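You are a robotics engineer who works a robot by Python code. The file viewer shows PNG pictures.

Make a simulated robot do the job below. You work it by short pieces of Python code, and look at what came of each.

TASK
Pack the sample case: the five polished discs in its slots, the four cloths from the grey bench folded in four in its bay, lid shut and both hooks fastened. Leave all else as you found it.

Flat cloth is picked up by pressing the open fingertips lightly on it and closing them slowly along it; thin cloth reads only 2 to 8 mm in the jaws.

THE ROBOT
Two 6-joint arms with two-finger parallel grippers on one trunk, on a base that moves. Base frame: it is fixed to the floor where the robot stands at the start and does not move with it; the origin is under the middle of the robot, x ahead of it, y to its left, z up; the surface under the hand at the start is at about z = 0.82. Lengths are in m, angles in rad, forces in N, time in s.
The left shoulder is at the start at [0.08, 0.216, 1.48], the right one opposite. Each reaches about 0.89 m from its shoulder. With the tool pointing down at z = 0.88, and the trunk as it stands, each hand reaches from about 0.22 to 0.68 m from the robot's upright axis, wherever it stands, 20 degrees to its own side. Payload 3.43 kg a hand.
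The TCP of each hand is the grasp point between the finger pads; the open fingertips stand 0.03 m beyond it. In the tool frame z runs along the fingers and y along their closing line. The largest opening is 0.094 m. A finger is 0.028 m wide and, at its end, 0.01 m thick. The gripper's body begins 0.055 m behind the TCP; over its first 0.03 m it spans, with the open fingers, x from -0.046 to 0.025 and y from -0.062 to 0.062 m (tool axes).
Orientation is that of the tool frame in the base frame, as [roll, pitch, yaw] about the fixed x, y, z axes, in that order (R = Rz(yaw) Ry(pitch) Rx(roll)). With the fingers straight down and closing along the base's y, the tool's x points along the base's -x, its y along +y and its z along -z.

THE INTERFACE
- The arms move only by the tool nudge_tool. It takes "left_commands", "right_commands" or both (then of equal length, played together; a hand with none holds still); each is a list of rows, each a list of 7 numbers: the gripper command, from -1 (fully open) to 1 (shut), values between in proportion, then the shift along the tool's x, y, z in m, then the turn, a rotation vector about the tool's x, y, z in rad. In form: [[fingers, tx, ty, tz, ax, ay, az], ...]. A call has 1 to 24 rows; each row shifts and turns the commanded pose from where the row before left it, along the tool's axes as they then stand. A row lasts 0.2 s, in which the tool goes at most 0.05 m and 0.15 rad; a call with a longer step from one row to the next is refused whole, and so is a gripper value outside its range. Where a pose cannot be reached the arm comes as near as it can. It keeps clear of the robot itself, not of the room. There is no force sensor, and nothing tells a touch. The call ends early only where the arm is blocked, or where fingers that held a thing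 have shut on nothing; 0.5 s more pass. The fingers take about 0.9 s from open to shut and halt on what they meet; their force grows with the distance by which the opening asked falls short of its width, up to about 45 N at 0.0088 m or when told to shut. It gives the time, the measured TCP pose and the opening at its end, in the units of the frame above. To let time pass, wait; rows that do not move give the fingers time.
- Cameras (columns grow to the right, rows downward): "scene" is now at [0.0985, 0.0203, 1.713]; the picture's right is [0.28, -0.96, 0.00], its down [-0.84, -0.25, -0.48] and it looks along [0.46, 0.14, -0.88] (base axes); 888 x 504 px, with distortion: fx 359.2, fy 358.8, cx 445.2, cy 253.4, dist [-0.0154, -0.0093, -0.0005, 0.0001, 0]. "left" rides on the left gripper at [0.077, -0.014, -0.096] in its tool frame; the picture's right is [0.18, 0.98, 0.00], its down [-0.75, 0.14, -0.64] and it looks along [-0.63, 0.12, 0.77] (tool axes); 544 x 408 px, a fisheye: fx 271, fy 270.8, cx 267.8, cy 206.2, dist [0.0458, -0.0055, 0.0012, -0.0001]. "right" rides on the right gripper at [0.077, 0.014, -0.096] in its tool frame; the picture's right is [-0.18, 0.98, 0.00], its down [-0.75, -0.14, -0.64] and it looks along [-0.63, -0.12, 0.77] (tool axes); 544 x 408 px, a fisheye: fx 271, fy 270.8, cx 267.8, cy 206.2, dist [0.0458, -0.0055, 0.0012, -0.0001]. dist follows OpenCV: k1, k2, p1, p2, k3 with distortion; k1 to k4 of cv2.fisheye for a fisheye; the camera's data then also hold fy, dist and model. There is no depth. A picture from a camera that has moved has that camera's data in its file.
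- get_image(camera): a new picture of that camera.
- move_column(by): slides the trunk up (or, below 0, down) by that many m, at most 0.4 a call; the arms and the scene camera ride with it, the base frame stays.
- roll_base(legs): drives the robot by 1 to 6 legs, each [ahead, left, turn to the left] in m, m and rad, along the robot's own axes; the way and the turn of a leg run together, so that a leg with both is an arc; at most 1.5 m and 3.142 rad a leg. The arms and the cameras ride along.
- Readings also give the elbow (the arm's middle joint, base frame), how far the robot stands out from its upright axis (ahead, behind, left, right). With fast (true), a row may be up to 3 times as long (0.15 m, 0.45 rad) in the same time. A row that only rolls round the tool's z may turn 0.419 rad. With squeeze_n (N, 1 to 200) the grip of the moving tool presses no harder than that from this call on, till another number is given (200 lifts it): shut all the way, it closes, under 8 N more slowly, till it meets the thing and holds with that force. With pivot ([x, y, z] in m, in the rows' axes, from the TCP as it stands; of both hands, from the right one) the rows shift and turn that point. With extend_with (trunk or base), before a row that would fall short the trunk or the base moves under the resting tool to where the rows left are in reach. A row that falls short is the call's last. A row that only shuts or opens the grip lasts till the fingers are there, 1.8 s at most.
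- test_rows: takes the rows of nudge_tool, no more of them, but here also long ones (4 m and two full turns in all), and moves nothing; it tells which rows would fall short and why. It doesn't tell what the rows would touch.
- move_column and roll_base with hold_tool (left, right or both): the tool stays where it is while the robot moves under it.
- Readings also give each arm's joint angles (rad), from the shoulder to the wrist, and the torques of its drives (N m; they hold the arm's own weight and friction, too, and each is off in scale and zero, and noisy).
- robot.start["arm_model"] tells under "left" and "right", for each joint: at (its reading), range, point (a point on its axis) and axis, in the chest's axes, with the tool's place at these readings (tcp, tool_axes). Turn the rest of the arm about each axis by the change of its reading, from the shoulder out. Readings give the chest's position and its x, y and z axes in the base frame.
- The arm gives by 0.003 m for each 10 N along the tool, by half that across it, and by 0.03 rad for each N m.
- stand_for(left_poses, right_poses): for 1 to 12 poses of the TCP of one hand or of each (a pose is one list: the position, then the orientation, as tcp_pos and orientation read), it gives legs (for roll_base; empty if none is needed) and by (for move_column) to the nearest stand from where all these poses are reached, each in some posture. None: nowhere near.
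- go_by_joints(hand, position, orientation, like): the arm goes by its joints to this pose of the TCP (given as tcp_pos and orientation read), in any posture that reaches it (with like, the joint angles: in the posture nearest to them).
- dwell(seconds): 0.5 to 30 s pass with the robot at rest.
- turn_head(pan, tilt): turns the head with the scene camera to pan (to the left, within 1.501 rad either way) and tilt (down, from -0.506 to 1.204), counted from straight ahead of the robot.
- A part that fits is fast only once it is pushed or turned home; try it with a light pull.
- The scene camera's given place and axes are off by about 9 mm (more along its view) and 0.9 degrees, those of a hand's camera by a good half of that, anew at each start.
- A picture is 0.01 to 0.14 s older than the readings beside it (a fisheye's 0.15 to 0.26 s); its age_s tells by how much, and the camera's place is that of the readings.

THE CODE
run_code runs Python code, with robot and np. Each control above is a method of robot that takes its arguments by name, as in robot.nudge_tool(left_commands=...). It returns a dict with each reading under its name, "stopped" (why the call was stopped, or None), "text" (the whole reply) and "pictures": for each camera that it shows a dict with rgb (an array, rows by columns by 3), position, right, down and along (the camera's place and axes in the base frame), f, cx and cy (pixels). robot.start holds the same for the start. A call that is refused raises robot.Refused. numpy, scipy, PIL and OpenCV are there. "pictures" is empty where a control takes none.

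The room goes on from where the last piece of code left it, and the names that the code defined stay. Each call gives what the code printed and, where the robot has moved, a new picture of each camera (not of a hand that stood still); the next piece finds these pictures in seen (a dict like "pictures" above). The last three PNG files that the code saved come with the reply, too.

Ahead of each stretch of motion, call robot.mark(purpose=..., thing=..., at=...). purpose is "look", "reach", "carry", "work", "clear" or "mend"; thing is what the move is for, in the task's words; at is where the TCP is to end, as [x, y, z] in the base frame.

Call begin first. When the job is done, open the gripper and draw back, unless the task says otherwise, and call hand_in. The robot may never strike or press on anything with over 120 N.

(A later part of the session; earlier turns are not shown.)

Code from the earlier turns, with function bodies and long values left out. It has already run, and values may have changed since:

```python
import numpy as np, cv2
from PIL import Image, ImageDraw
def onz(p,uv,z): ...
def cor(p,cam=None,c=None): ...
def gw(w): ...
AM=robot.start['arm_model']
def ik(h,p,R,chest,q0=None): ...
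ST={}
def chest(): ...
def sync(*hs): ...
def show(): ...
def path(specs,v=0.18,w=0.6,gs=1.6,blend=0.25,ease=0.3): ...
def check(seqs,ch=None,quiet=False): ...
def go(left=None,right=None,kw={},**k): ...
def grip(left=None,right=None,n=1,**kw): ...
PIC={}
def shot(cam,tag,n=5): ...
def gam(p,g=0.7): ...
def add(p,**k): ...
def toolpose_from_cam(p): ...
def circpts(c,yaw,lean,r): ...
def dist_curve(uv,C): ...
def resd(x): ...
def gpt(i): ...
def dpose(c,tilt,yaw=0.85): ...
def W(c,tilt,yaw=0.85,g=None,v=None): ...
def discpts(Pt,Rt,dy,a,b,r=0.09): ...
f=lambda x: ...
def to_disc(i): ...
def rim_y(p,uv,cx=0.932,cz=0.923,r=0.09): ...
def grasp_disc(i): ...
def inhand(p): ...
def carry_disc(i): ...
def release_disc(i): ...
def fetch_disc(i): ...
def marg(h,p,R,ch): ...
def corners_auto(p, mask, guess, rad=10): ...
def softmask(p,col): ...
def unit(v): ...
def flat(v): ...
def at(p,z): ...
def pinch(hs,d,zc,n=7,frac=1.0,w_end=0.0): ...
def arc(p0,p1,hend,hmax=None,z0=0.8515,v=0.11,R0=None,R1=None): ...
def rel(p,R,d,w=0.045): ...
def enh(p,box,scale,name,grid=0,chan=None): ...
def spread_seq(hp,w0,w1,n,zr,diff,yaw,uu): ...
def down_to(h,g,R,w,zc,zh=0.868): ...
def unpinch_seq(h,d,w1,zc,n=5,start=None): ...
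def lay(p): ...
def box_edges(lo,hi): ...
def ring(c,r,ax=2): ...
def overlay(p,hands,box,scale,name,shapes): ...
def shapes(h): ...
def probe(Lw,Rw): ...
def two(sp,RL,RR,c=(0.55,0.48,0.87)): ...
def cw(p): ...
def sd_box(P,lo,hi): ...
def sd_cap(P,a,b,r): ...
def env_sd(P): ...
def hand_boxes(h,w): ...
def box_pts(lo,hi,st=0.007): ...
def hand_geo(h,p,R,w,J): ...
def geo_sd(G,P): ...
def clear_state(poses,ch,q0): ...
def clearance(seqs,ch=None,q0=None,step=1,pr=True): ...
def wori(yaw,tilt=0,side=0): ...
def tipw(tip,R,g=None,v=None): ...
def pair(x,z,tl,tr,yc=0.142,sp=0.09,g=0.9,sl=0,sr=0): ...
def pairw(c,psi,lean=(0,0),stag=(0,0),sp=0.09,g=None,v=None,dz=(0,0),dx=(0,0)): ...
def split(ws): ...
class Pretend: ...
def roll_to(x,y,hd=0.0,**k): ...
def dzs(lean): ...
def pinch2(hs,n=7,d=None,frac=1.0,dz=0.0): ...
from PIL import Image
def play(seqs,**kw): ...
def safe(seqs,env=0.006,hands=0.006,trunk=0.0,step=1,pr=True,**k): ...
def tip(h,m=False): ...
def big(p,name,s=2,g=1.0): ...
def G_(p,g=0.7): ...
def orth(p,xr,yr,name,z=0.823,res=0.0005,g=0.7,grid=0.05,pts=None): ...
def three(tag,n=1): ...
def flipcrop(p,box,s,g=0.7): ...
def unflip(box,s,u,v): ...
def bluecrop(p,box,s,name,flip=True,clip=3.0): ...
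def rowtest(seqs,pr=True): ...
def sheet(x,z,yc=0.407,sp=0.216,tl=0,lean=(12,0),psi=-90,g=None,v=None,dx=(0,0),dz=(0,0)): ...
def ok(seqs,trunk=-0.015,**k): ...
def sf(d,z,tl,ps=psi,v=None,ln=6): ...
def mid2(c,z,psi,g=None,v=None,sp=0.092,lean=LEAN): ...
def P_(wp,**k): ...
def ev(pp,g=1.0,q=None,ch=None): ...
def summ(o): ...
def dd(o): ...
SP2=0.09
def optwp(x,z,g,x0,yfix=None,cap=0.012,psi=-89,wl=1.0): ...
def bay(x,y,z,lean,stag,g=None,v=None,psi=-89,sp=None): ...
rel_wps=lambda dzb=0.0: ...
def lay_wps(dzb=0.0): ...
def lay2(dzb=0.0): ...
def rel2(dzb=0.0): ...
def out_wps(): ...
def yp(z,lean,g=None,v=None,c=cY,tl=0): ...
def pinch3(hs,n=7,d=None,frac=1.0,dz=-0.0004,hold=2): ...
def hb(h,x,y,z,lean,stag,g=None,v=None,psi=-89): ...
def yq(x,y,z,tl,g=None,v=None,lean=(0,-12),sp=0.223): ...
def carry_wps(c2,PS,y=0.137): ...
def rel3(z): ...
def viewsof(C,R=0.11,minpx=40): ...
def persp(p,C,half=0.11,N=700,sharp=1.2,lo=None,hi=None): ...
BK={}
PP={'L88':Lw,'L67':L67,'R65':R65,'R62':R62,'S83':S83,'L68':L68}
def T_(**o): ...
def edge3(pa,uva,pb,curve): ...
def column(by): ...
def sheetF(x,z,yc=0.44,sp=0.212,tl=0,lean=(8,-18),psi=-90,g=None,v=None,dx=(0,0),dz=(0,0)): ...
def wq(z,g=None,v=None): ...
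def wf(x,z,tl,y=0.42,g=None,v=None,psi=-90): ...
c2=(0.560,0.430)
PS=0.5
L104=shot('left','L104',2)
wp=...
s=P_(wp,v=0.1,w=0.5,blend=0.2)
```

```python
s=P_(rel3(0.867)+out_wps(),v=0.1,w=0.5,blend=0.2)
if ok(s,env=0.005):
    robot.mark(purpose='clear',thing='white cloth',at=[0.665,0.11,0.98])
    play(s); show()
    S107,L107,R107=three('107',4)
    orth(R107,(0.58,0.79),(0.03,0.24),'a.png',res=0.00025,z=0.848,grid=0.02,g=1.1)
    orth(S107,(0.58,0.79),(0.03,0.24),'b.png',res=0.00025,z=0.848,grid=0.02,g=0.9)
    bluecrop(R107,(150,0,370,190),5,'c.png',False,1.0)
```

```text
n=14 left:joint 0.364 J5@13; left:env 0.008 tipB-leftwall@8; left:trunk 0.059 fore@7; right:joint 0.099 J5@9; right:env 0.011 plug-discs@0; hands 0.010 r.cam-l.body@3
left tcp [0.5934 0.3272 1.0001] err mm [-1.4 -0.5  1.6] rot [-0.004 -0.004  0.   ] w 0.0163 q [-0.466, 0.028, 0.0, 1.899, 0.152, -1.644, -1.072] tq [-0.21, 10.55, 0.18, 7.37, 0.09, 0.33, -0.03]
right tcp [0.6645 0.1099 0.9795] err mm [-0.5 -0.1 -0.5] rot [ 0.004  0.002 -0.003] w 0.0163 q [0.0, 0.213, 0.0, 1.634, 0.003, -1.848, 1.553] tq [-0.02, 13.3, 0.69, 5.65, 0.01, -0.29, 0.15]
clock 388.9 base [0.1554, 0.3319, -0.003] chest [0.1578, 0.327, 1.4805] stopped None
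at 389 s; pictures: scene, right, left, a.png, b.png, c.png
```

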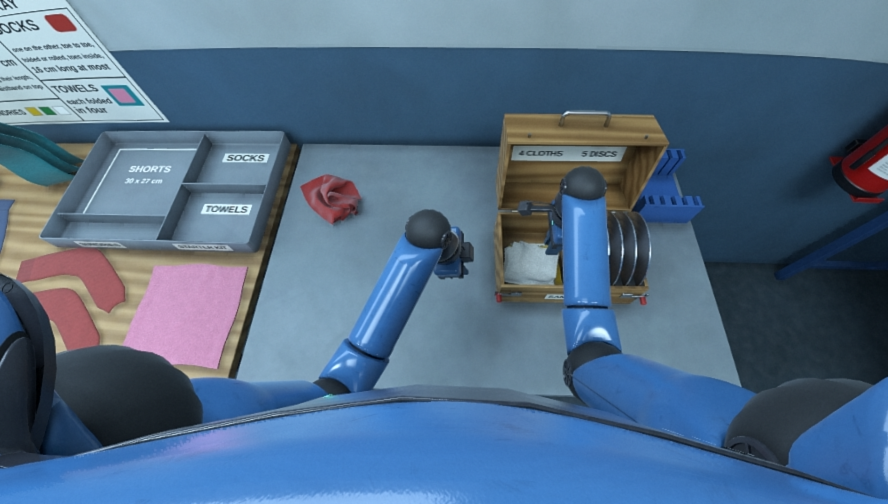

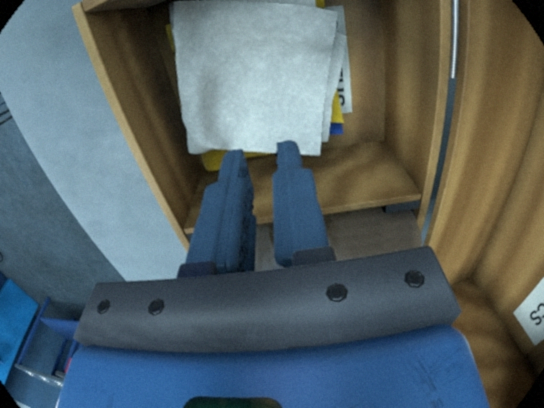

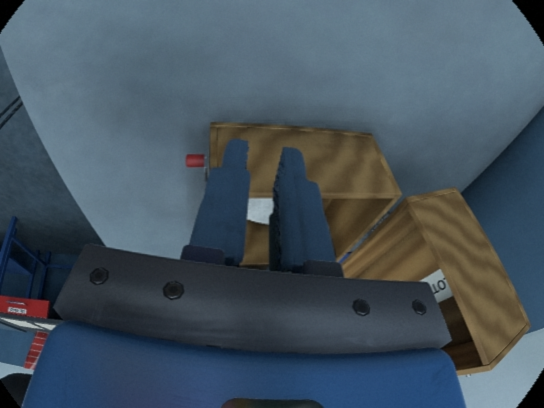

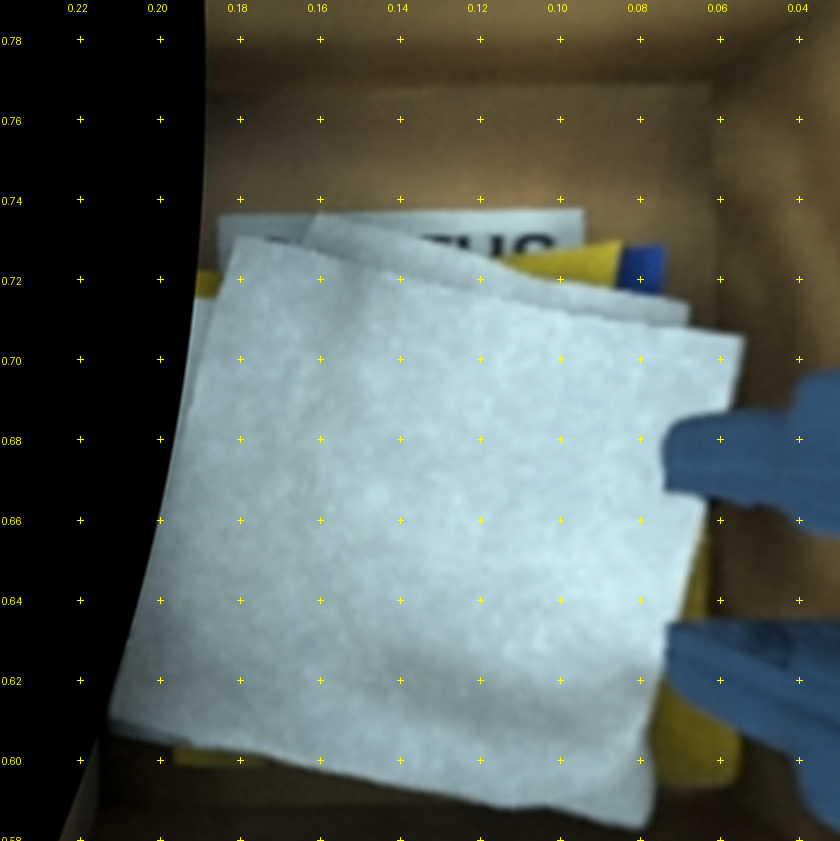

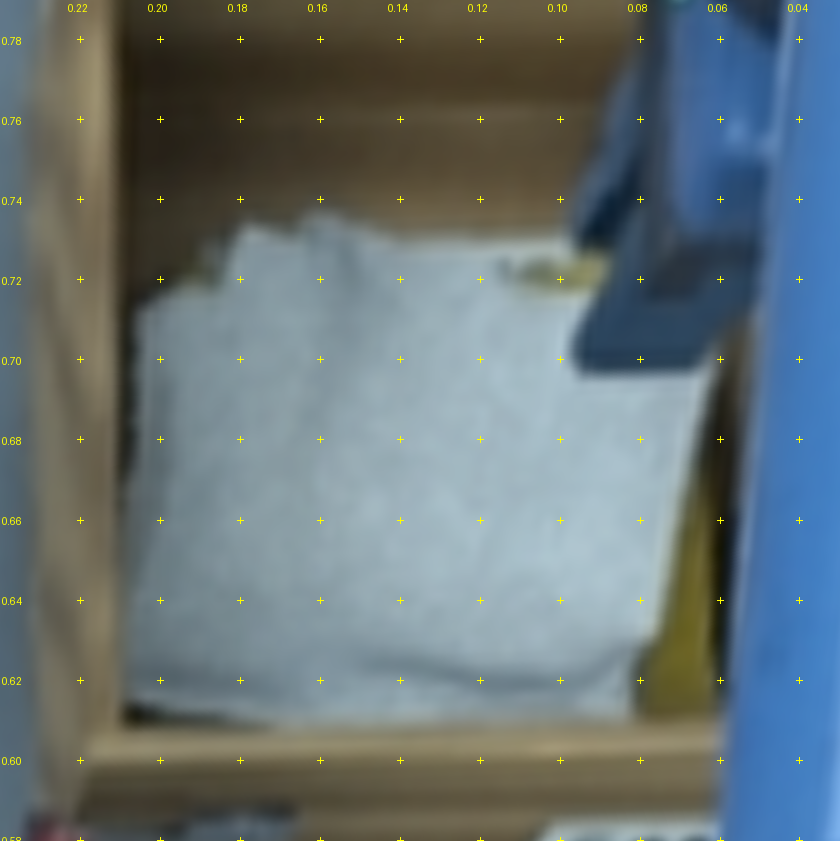

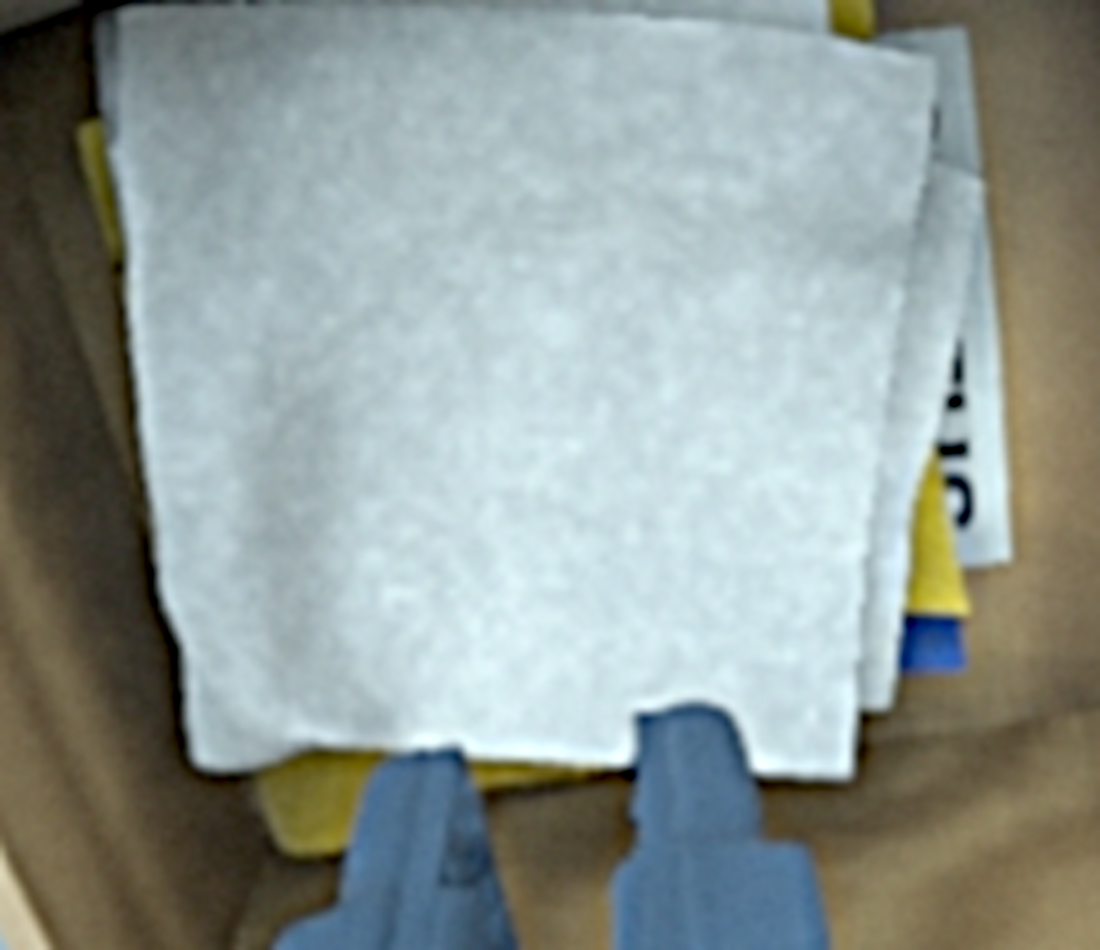

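```python
src=open('helpers.py').read()
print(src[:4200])
C=np.array([0.875,0.72,0.83])
vs,pics=viewsof(C,0.11)
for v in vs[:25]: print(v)
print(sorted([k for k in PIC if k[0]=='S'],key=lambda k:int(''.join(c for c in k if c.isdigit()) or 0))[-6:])
```

```text
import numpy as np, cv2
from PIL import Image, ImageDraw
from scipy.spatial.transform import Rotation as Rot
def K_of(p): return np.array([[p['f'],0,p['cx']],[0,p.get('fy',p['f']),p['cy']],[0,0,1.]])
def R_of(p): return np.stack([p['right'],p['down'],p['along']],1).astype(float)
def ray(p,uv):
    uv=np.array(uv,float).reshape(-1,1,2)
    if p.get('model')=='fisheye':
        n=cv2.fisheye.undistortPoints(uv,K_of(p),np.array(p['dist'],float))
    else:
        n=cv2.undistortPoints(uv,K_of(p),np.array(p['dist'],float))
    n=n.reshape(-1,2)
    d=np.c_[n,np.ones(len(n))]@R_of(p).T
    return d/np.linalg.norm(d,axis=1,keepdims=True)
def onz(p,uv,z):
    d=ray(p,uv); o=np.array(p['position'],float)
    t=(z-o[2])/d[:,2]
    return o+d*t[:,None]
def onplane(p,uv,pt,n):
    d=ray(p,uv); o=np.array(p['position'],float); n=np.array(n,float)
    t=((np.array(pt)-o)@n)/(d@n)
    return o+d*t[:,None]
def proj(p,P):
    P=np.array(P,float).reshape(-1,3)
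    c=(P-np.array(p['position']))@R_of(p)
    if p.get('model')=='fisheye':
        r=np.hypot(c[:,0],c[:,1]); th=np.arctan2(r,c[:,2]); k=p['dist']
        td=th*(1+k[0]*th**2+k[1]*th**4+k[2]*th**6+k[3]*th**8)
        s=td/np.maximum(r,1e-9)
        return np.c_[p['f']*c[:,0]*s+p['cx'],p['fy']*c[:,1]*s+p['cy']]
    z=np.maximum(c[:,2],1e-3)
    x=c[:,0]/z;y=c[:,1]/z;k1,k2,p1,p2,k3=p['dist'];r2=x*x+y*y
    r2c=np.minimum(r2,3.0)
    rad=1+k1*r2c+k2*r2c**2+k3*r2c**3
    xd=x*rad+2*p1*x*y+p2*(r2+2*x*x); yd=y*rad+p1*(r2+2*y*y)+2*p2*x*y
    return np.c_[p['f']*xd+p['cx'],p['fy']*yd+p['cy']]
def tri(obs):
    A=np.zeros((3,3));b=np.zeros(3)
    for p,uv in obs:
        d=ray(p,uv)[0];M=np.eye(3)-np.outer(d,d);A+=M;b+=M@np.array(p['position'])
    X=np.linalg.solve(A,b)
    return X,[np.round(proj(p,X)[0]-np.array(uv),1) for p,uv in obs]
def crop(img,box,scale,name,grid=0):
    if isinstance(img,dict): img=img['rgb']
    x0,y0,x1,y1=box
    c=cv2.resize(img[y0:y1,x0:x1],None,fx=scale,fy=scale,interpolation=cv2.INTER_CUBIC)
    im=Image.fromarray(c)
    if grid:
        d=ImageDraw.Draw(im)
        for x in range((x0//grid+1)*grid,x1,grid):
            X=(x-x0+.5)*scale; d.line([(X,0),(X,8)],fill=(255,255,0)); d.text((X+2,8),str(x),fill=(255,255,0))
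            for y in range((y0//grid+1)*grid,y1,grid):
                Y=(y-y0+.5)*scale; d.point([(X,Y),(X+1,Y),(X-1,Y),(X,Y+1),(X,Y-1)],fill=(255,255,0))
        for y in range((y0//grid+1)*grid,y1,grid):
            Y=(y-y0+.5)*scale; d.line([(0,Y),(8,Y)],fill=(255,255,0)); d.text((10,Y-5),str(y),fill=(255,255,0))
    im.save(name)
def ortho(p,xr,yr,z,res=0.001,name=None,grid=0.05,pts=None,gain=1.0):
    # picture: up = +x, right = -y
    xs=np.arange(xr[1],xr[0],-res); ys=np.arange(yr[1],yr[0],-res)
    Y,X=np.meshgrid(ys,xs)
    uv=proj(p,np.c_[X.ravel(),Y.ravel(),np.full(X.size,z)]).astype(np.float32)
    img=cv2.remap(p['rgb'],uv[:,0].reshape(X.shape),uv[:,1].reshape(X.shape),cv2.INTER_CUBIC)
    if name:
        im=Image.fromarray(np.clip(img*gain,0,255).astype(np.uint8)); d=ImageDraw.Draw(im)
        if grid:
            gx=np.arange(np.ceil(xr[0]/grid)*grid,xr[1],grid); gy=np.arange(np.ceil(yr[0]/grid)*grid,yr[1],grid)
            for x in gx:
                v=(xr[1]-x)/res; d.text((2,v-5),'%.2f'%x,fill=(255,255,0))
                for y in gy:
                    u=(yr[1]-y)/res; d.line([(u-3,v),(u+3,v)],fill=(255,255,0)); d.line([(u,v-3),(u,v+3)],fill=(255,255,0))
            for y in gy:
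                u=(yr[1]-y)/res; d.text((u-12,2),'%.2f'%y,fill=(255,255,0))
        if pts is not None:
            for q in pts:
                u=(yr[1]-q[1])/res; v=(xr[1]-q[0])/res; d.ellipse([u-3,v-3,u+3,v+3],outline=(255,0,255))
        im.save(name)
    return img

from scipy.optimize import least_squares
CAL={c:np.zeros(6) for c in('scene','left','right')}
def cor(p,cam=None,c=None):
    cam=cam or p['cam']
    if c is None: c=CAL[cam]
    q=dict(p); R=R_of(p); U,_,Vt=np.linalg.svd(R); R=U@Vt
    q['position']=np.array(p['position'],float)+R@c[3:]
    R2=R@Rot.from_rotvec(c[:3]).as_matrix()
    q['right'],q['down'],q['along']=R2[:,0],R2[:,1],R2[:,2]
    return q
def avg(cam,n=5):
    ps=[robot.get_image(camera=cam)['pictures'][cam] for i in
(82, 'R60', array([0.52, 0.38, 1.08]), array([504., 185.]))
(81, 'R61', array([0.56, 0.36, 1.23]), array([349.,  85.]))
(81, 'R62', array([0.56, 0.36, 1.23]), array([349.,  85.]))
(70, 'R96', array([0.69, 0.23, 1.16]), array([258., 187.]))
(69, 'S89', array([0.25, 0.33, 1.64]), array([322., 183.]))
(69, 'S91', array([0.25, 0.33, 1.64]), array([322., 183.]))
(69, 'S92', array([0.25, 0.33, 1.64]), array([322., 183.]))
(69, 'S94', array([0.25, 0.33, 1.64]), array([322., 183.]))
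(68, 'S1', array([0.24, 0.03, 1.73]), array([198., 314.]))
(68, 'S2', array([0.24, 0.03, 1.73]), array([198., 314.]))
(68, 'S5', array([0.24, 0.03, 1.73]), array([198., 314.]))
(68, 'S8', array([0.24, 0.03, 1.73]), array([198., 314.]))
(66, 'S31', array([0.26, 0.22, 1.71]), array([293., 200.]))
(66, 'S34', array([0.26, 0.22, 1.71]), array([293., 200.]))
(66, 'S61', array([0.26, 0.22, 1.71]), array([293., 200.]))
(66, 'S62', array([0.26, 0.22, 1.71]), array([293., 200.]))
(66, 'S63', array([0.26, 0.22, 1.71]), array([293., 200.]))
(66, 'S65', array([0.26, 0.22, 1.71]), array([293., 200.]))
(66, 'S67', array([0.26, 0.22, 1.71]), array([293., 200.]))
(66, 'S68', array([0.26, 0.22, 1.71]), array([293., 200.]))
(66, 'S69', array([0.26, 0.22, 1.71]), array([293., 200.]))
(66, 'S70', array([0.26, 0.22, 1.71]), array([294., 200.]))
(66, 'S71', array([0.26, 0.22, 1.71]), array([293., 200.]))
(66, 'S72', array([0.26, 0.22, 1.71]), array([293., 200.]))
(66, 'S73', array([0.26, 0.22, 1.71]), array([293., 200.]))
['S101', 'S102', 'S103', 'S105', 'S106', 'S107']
at 389 s; pictures: none, as the robot has not moved
```

```python
S108=shot('scene','S108',8); big(S108,'a.png',1.6,0.8)
vs,pics=viewsof(C,0.11)
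ims=[]
for k in ['S108','R60','R61','R96','S1','S31']:
    im,bk=persp(pics[k],C,0.13,600); BK[k]=bk; PP[k]=pics[k]
    I=Image.fromarray(im); ImageDraw.Draw(I).text((5,5),k,fill=(255,255,0)); ims.append(np.array(I))
Image.fromarray(np.vstack([np.hstack(ims[:3]),np.hstack(ims[3:])])).save('b.png')
print([ (v[0],v[1],v[2].tolist()) for v in vs if v[1][0]!='S'])
```

```text
[(82, 'R60', [0.52, 0.38, 1.08]), (81, 'R61', [0.56, 0.36, 1.23]), (81, 'R62', [0.56, 0.36, 1.23]), (70, 'R96', [0.69, 0.23, 1.16]), (50, 'L61', [0.32, 0.45, 0.98]), (50, 'L62', [0.32, 0.45, 0.98]), (50, 'L63', [0.32, 0.45, 0.98]), (50, 'L64', [0.32, 0.45, 0.98]), (50, 'L65', [0.32, 0.45, 0.98]), (50, 'L60', [0.32, 0.45, 0.98]), (40, 'R63', [0.33, 0.24, 0.97])]
at 389 s; pictures: a.png, b.png
```

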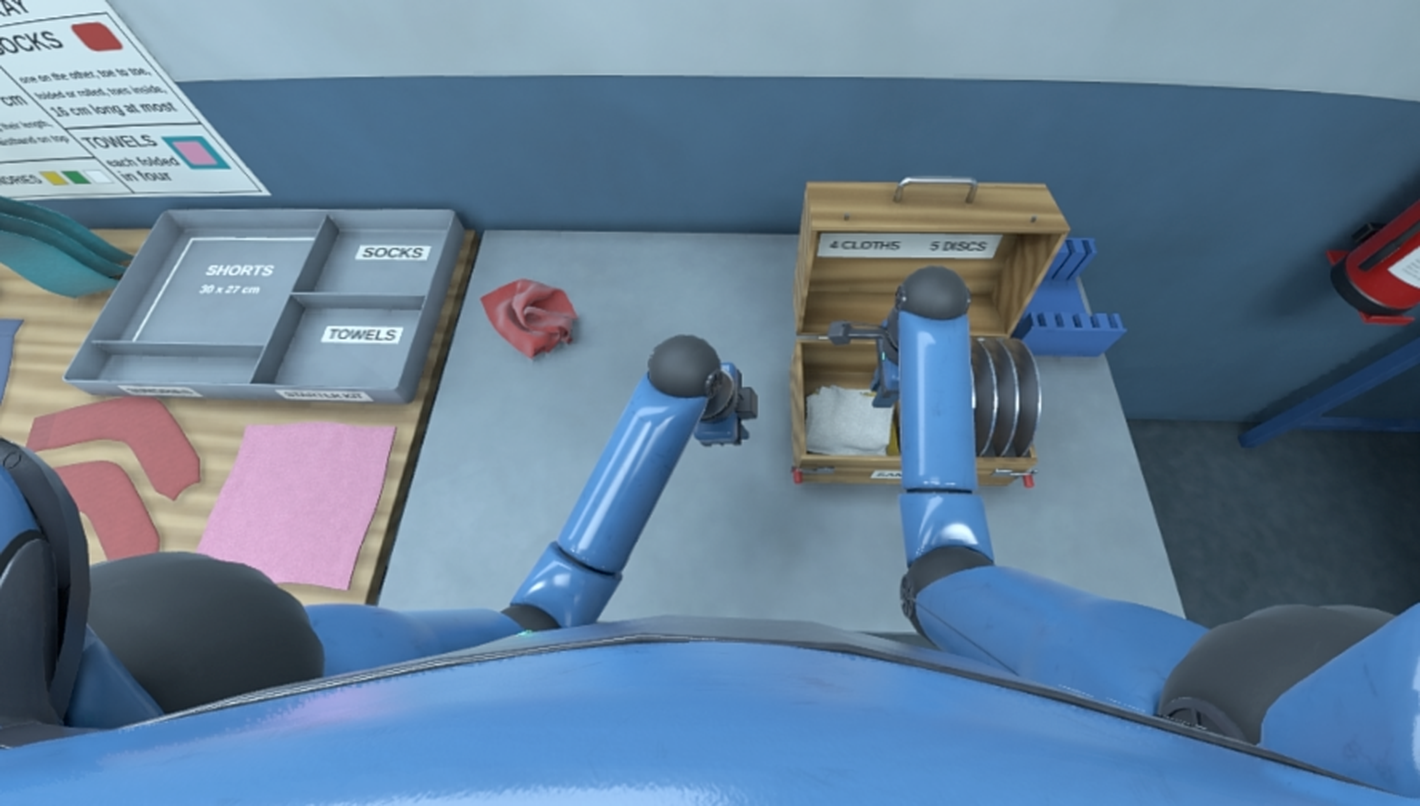

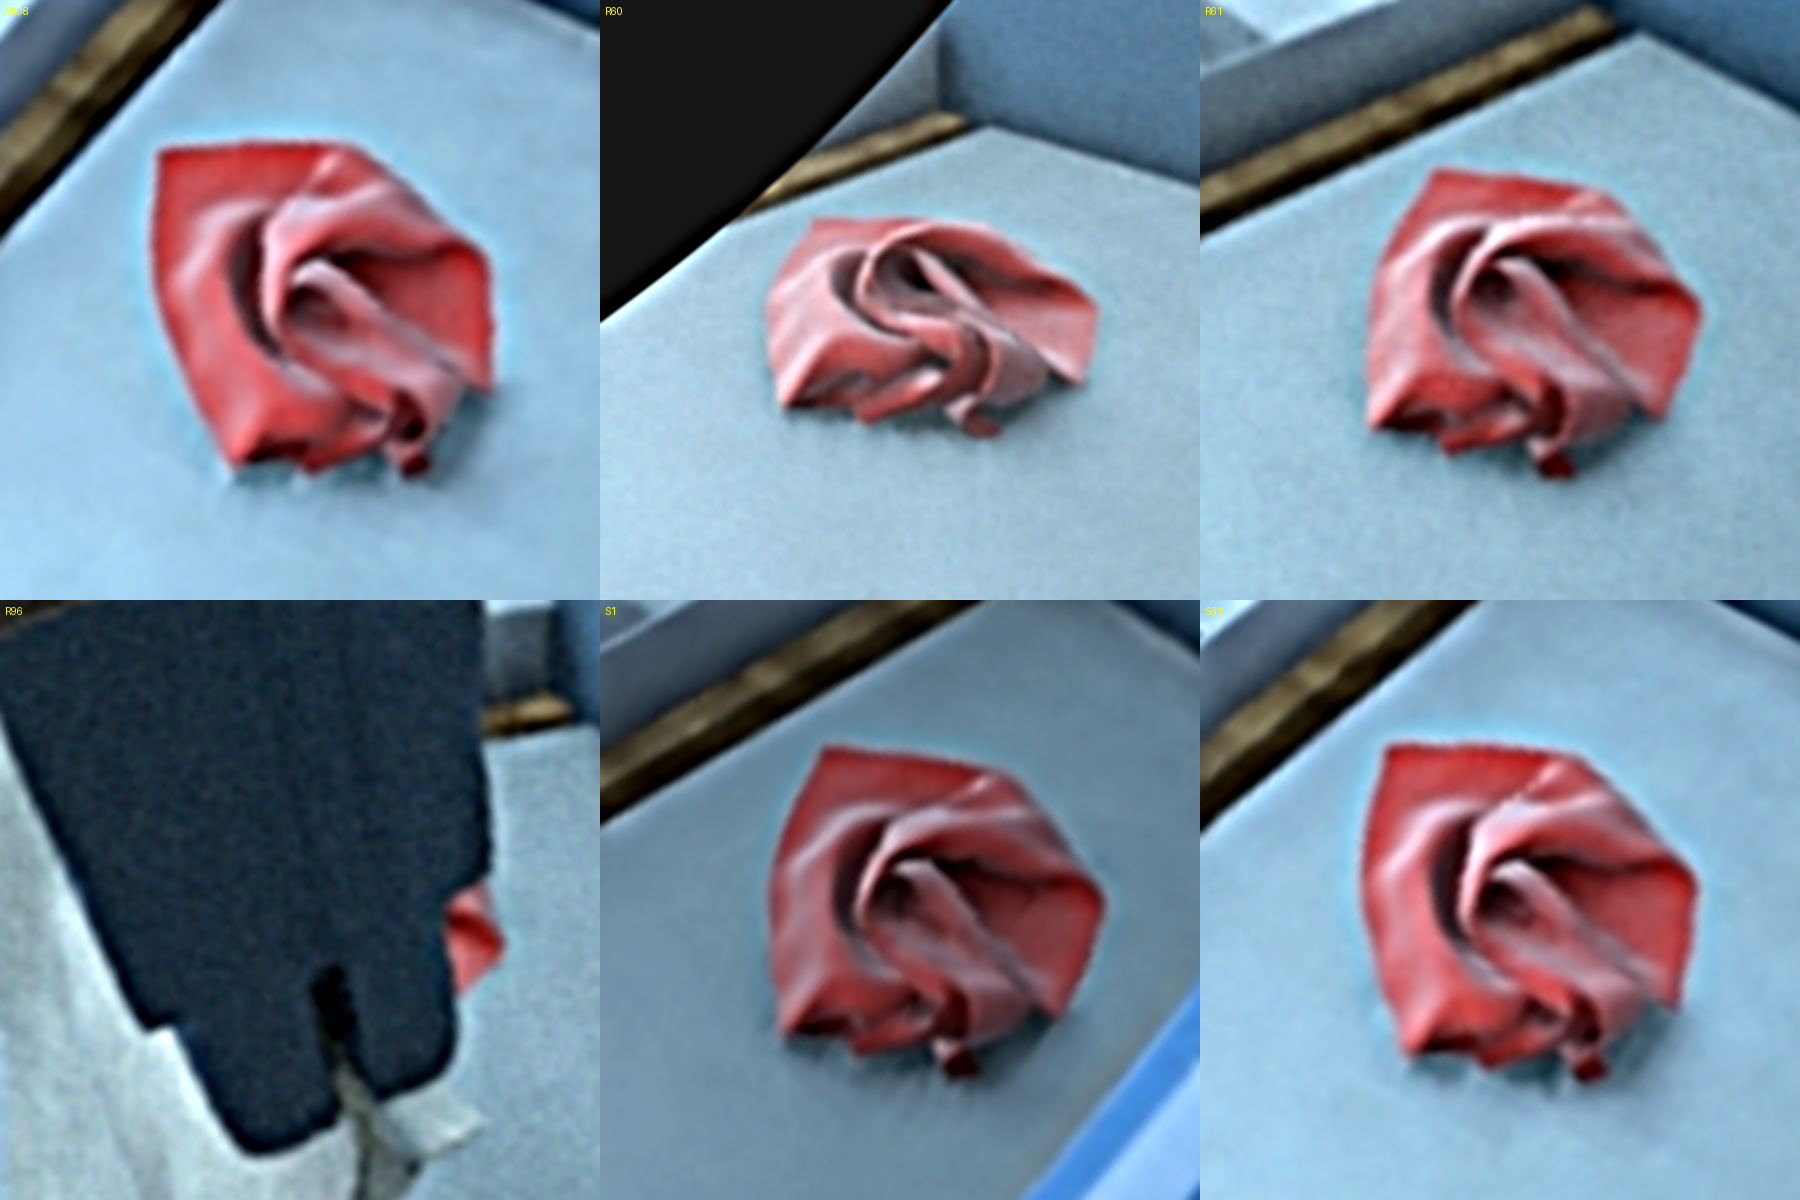

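```python
pts={'A':dict(S108=(158,152),R60=(815-600,220),R61=(1435-1200,168),S1=(822-600,745-600),S31=(1388-1200,745-600)),
'near':dict(S108=(235,472),R60=(783-600,408),R61=(1370-1200,430),S1=(782-600,1037-600),S31=(1407-1200,1057-600)),
'n2':dict(S108=(308,474),R60=(862-600,422),R61=(1448-1200,455),S1=(855-600,1057-600),S31=(1485-1200,1068-600)),
'sm':dict(S108=(420,475),R60=(995-600,435),R61=(1570-1200,477),S1=(975-600,1075-600),S31=(1600-1200,1080-600)),
'rt':dict(S108=(492,392),R60=(1083-600,385),R61=(1662-1200,420),S1=(1060-600,1018-600),S31=(1678-1200,1012-600)),
'rt2':dict(S108=(488,255),R60=(1096-600,303),R61=(1702-1200,305),S1=(1107-600,900-600),S31=(1700-1200,882-600)),
'top':dict(S108=(310,262),R60=(915-600,250),R61=(1503-1200,260),S1=(908-600,862-600),S31=(1510-1200,865-600)),
'far':dict(S108=(345,143),R61=(1603-1200,192),S1=(1000-600,770-600),S31=(1568-1200,757-600)),
}
for k,o in pts.items(): print(k,T_(**o))
orth(S108,(0.75,1.0),(0.58,0.86),'a.png',z=0.825,res=0.0003,g=0.8)
ims=[]
for k in ['L61','L63','L65','R63','R60','R61']:
    im,bk=persp(pics[k],C,0.11,600); 
    I=Image.fromarray(im); ImageDraw.Draw(I).text((5,5),k,fill=(255,255,0)); ims.append(np.array(I))
Image.fromarray(np.vstack([np.hstack(ims[:3]),np.hstack(ims[3:])])).save('b.png')
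```

```text
A (array([0.9238, 0.8267, 0.8205]), np.float64(0.4))
near (array([0.7867, 0.6966, 0.8244]), np.float64(0.4))
n2 (array([0.8044, 0.6707, 0.8205]), np.float64(0.6))
sm (array([0.8327, 0.6308, 0.8188]), np.float64(1.1))
rt (array([0.879 , 0.6253, 0.8244]), np.float64(0.6))
rt2 (array([0.9468, 0.6656, 0.8211]), np.float64(0.7))
top (array([0.8759, 0.7152, 0.855 ]), np.float64(1.1))
far (array([0.9692, 0.7546, 0.8245]), np.float64(0.6))
at 389 s; pictures: a.png, b.png
```

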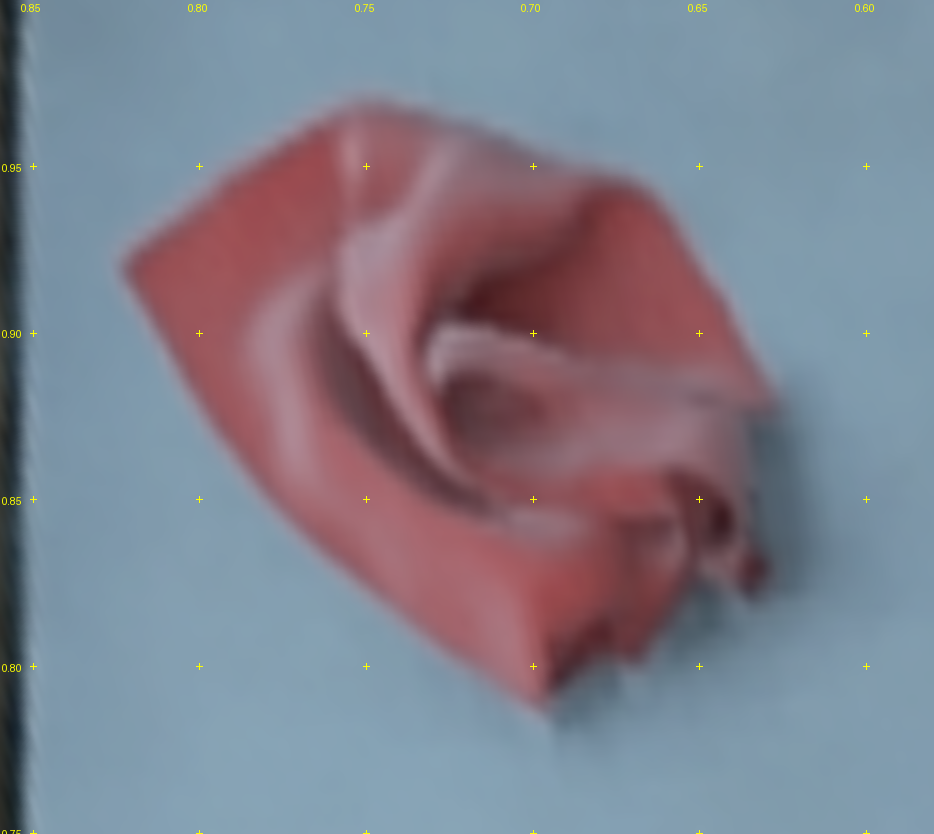

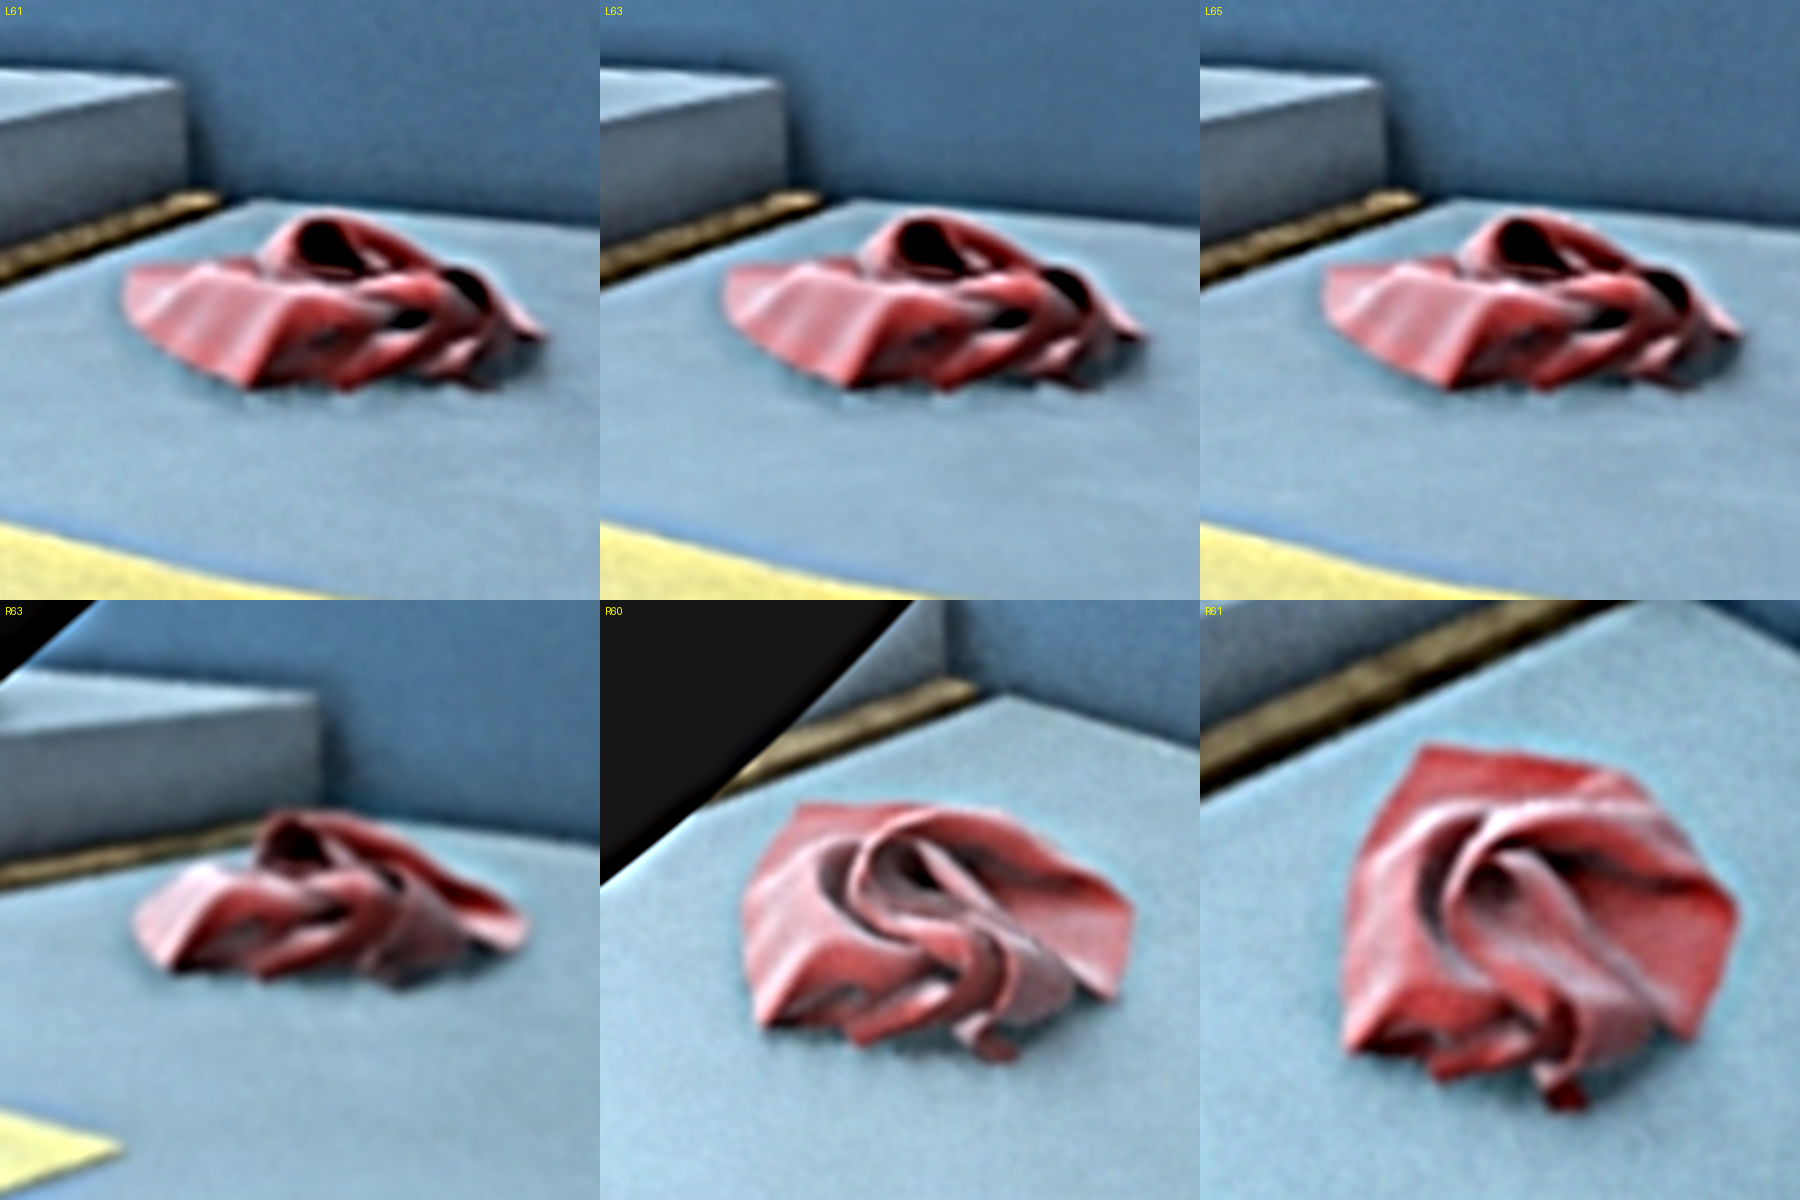

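```python
A=np.array([0.9238,0.8267,0.82])
e1=unit(np.array([-0.87,-0.49,0])); e2=np.array([-e1[1],e1[0],0]); print(e1,e2,np.degrees(np.arctan2(-e1[1],-e1[0])))
print(AM['left']['range'], ST['left_joint angles'], ST['right_joint angles'])
pc=A+0.012*e1+0.031*e2; print(pc)
ch=chest(); print(ch)
for dz in (0,-0.05,-0.1,-0.15,-0.2,-0.25):
    o=[]
    for lean in (15,20,25,30,35,40,45):
        p,R,_,_=hb('left',pc[0],pc[1],0.8197+0.013*np.sin(np.radians(lean)),lean,0,psi=30)
        q,e,J=ik('left',p,R,[ch[0],ch[1],ch[2]+dz,ch[3]],ST['left_joint angles'])
        o.append('%d: e%.3f q3 %.2f'%(lean,e,q[3]))
    print(dz,o)
```

```text
[-0.8713 -0.4907  0.    ] [ 0.4907 -0.8713  0.    ] 29.389011466320344
[[-1.8675, 1.8675], [-1.15192, 2.16421], [0.0, 0.0], [0.03491, 2.56563], [-2.86234, 2.86234], [-2.00713, 2.00713], [-3.00197, 3.00197]] [-0.466, 0.028, 0.0, 1.899, 0.152, -1.644, -1.072] [0.0, 0.213, 0.0, 1.634, 0.003, -1.848, 1.553]
[0.9286 0.7938 0.82  ]
[0.1578, 0.327, 1.4805, -0.003]
0 ['15: e0.101 q3 0.22', '20: e0.092 q3 0.22', '25: e0.084 q3 0.22', '30: e0.077 q3 0.22', '35: e0.072 q3 0.22', '40: e0.068 q3 0.22', '45: e0.065 q3 0.22']
-0.05 ['15: e0.076 q3 0.22', '20: e0.066 q3 0.22', '25: e0.057 q3 0.22', '30: e0.050 q3 0.22', '35: e0.043 q3 0.22', '40: e0.038 q3 0.22', '45: e0.034 q3 0.22']
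-0.1 ['15: e0.055 q3 0.22', '20: e0.044 q3 0.22', '25: e0.034 q3 0.22', '30: e0.025 q3 0.22', '35: e0.017 q3 0.22', '40: e0.010 q3 0.22', '45: e0.006 q3 0.22']
-0.15 ['15: e0.037 q3 0.22', '20: e0.026 q3 0.22', '25: e0.014 q3 0.22', '30: e0.004 q3 0.22', '35: e0.000 q3 0.48', '40: e0.000 q3 0.63', '45: e0.000 q3 0.71']
-0.2 ['15: e0.023 q3 0.22', '20: e0.010 q3 0.22', '25: e0.000 q3 0.38', '30: e0.000 q3 0.65', '35: e0.000 q3 0.79', '40: e0.000 q3 0.88', '45: e0.000 q3 0.95']
-0.25 ['15: e0.011 q3 0.22', '20: e0.000 q3 0.38', '25: e0.000 q3 0.68', '30: e0.000 q3 0.84', '35: e0.000 q3 0.95', '40: e0.000 q3 1.04', '45: e0.000 q3 1.10']
at 389 s; pictures: none, as the robot has not moved
```

```python
DZ=0.22
for dz in (0.2,0.22,0.24):
  for hz in (0.0,0.03,0.05,0.07):
    p,R,_,_=hb('left',pc[0]-hz*0.5,pc[1]-hz*0.28,0.8262+hz,30,0,psi=29.4)
    q,e,J=ik('left',p,R,[ch[0],ch[1],ch[2]-dz,ch[3]],ST['left_joint angles']); print(dz,hz,round(e,4),np.round(q,2),np.round(J[3],3))
hov=pc+0.035*e1+[0,0,0.0062+0.06+DZ]
wl=[hb('left',0.66,0.46,1.04,22,14,psi=-50,g=gw(0.025)),hb('left',0.78,0.64,1.10,28,5,psi=-5,g=gw(0.036)),hb('left',*hov,30,0,psi=29.4,g=gw(0.036))]
wr=[hb('right',0.65,0.14,1.03,-10,18,psi=-92),hb('right',0.59,0.24,1.14,-45,18,psi=-102,g=gw(0.04)),hb('right',0.56,0.33,1.22,-75,0,psi=-115,g=gw(0.06))]
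s=path({'left':wl,'right':wr},v=0.22,w=0.7,blend=0.5); print(ok(s))
W,q=clearance(s,pr=False); print(q)
low={h:[(s[h][-1][0]-[0,0,DZ],s[h][-1][1],s[h][-1][2])] for h in s}
clearance(low,ch=[ch[0],ch[1],ch[2]-DZ,ch[3]],q0=q)
print({k:v for k,v in ST.items() if 'stand' in k or 'out' in k})
```

```text
0.2 0.0 0.0 [ 0.32  0.88  0.    0.65 -0.11 -1.02  0.23] [0.526 0.637 1.079]
0.2 0.03 0.0 [ 0.32  0.79  0.    0.93 -0.11 -1.2   0.21] [0.507 0.629 1.051]
0.2 0.05 0.0 [ 0.31  0.75  0.    1.06 -0.11 -1.3   0.21] [0.499 0.626 1.04 ]
0.2 0.07 0.0 [ 0.31  0.72  0.    1.18 -0.11 -1.38  0.2 ] [0.493 0.623 1.033]
0.22 0.0 0.0 [ 0.32  0.87  0.    0.74 -0.11 -1.1   0.22] [0.523 0.636 1.055]
0.22 0.03 0.0 [ 0.32  0.79  0.    0.98 -0.1  -1.26  0.21] [0.508 0.63  1.032]
0.22 0.05 0.0 [ 0.31  0.76  0.    1.1  -0.1  -1.35  0.2 ] [0.501 0.626 1.023]
0.22 0.07 0.0 [ 0.31  0.74  0.    1.21 -0.1  -1.43  0.2 ] [0.497 0.624 1.017]
0.24 0.0 0.0 [ 0.32  0.86  0.    0.81 -0.11 -1.16  0.21] [0.523 0.636 1.033]
0.24 0.03 0.0 [ 0.32  0.8   0.    1.03 -0.1  -1.31  0.2 ] [0.51  0.63  1.015]
0.24 0.05 0.0 [ 0.31  0.77  0.    1.14 -0.1  -1.4   0.19] [0.505 0.627 1.007]
0.24 0.07 0.0 [ 0.31  0.76  0.    1.24 -0.1  -1.48  0.19] [0.501 0.625 1.002]
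n=18 left:joint 0.306 J5@9; left:env 0.096 tipB-hookL@0; right:joint 0.116 J3@17; right:env 0.039 plug-discs@0; right:trunk 0.032 fore@17; hands 0.113 l.plug-r.cam@0
True
{'left': array([ 0.3096,  0.7453,  0.    ,  1.1629, -0.1044, -1.3948,  0.1977]), 'right': array([-0.0608, -0.2349,  0.    ,  2.45  ,  1.0549, -1.3584,  2.338 ])}
n=1 left:joint 0.612 J5@0; left:env 0.063 tipA-tray@0; right:joint 0.116 J3@0; right:env 0.071 plug-hookL@0; right:trunk 0.032 fore@0; hands 0.218 r.tipB-l.upper@0
{'stands out': [0.56, 0.38, 0.33, 0.34], "right joints allow a turn about the tool's z of": [1.396, -4.538], "left joints allow a turn about the tool's z of": [1.92, -4.014]}
at 389 s; pictures: scene
```

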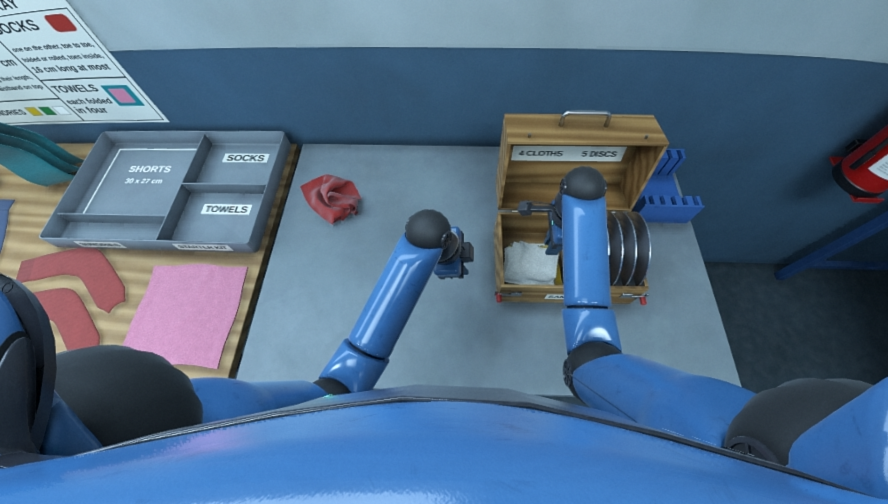

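```python
DZ=0.21
hov=pc+0.028*e1+[0,0,0.0062+0.05+DZ]
wl=[hb('left',0.66,0.46,1.03,22,14,psi=-50,g=gw(0.025)),hb('left',0.78,0.64,1.08,28,5,psi=-5,g=gw(0.036)),hb('left',*hov,30,0,psi=29.4,g=gw(0.036))]
wr=[hb('right',0.655,0.14,1.03,-10,18,psi=-92),hb('right',0.62,0.25,1.13,-42,18,psi=-102,g=gw(0.04)),hb('right',0.60,0.35,1.20,-70,0,psi=-115,g=gw(0.06))]
s=path({'left':wl,'right':wr},v=0.22,w=0.7,blend=0.5)
assert ok(s)
robot.mark(purpose='reach',thing='red cloth',at=[float(a) for a in hb('left',pc[0],pc[1],0.8262,30,0,psi=29.4)[0]])
play(s); dz=column(-DZ); print(dz); show()
S109,L109,R109=three('109',3)
big(L109,'a.png',2,0.8)
```

```text
n=18 left:joint 0.355 J5@9; left:env 0.096 tipB-hookL@0; right:joint 0.161 J5@0; right:env 0.039 plug-discs@0; right:trunk 0.043 fore@17; hands 0.113 l.plug-r.cam@0
-0.21019999999999994
left tcp [0.8873 0.7735 0.9053] err mm [-3.8  0.8  3.3] rot [-0.002 -0.003  0.002] w 0.0354 q [0.318, 0.744, 0.0, 1.112, -0.101, -1.34, 0.201] tq [0.2, 22.06, 0.21, 7.65, -0.1, 0.75, -0.05]
right tcp [0.5863 0.3238 1.0016] err mm [-1.8 -0.7  1.5] rot [ 0.003 -0.    -0.002] w 0.0594 q [-0.143, -0.108, 0.0, 2.337, 0.935, -1.372, 2.4] tq [-0.17, 6.3, 1.07, 5.03, 0.86, 0.95, 0.02]
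clock 396.1 base [0.1554, 0.3319, -0.003] chest [0.1569, 0.3274, 1.2703] stopped None
at 396 s; pictures: scene, right, left, a.png
```

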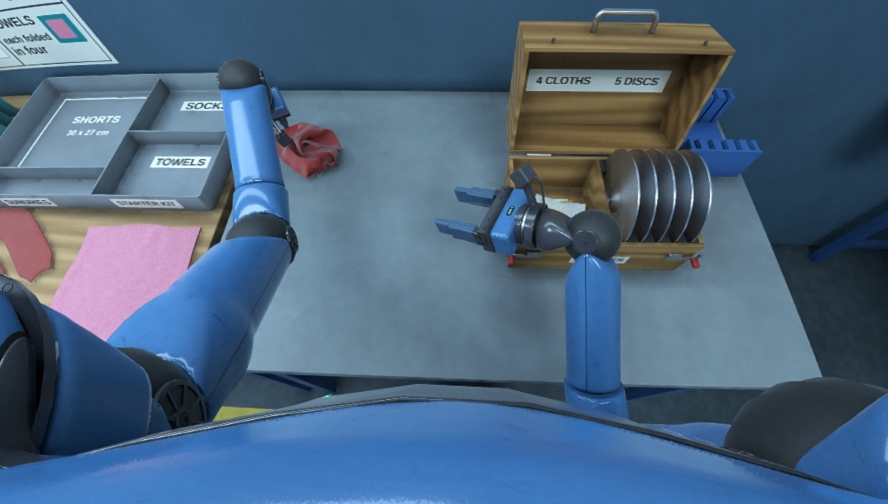

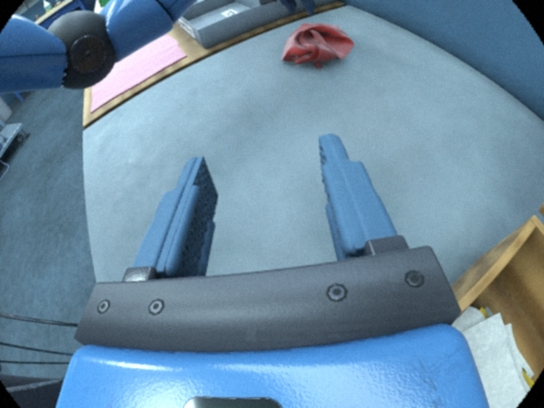

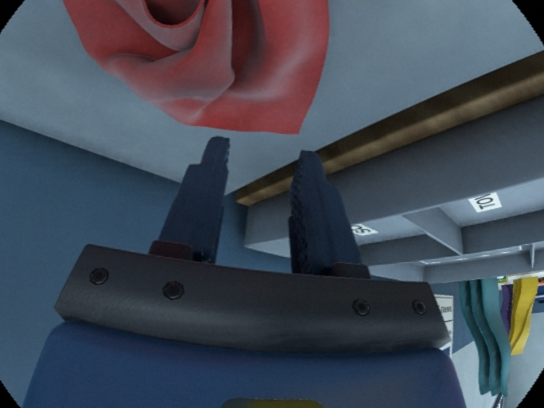

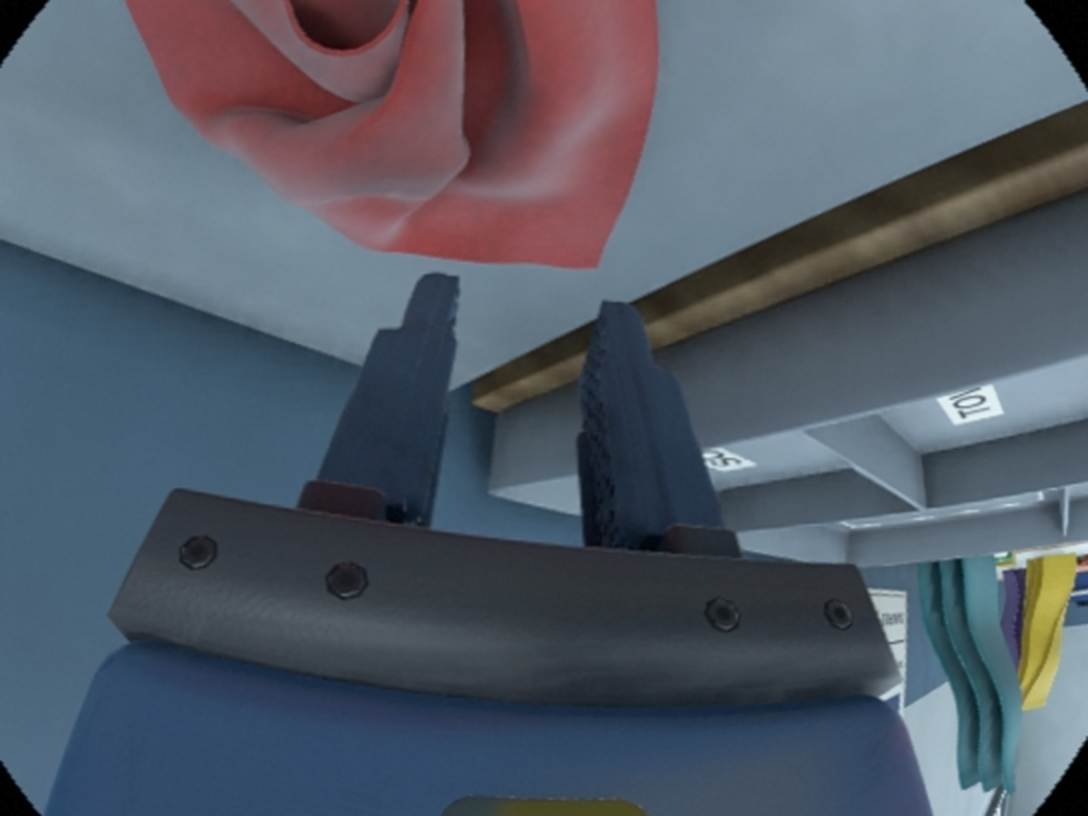

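```python
sync()
print(onz(cor(L109),[(599/2,267/2),(375/2,249/2),(620/2,215/2),(640/2,160/2),(500/2,263/2)],0.8212))
orth(L109,(0.84,1.0),(0.68,0.86),'a.png',z=0.8215,res=0.0002,g=0.8,grid=0.02,pts=[pc])
print(ST['chest x, y, z axes'] if 'chest x, y, z axes' in ST else [ (k,v) for k,v in ST.items() if 'chest' in k])
```

```text
[[0.9234 0.8296 0.8212]
 [0.9771 0.7568 0.8212]
 [0.8958 0.813  0.8212]
 [0.8731 0.7987 0.8212]
 [0.9499 0.8003 0.8212]]
[('chest position', [0.1569, 0.3274, 1.2703]), ('chest axes', [[1.0, -0.0048, 0.0001], [0.0048, 1.0, 0.0], [-0.0001, 0.0, 1.0]])]
at 396 s; pictures: a.png
```

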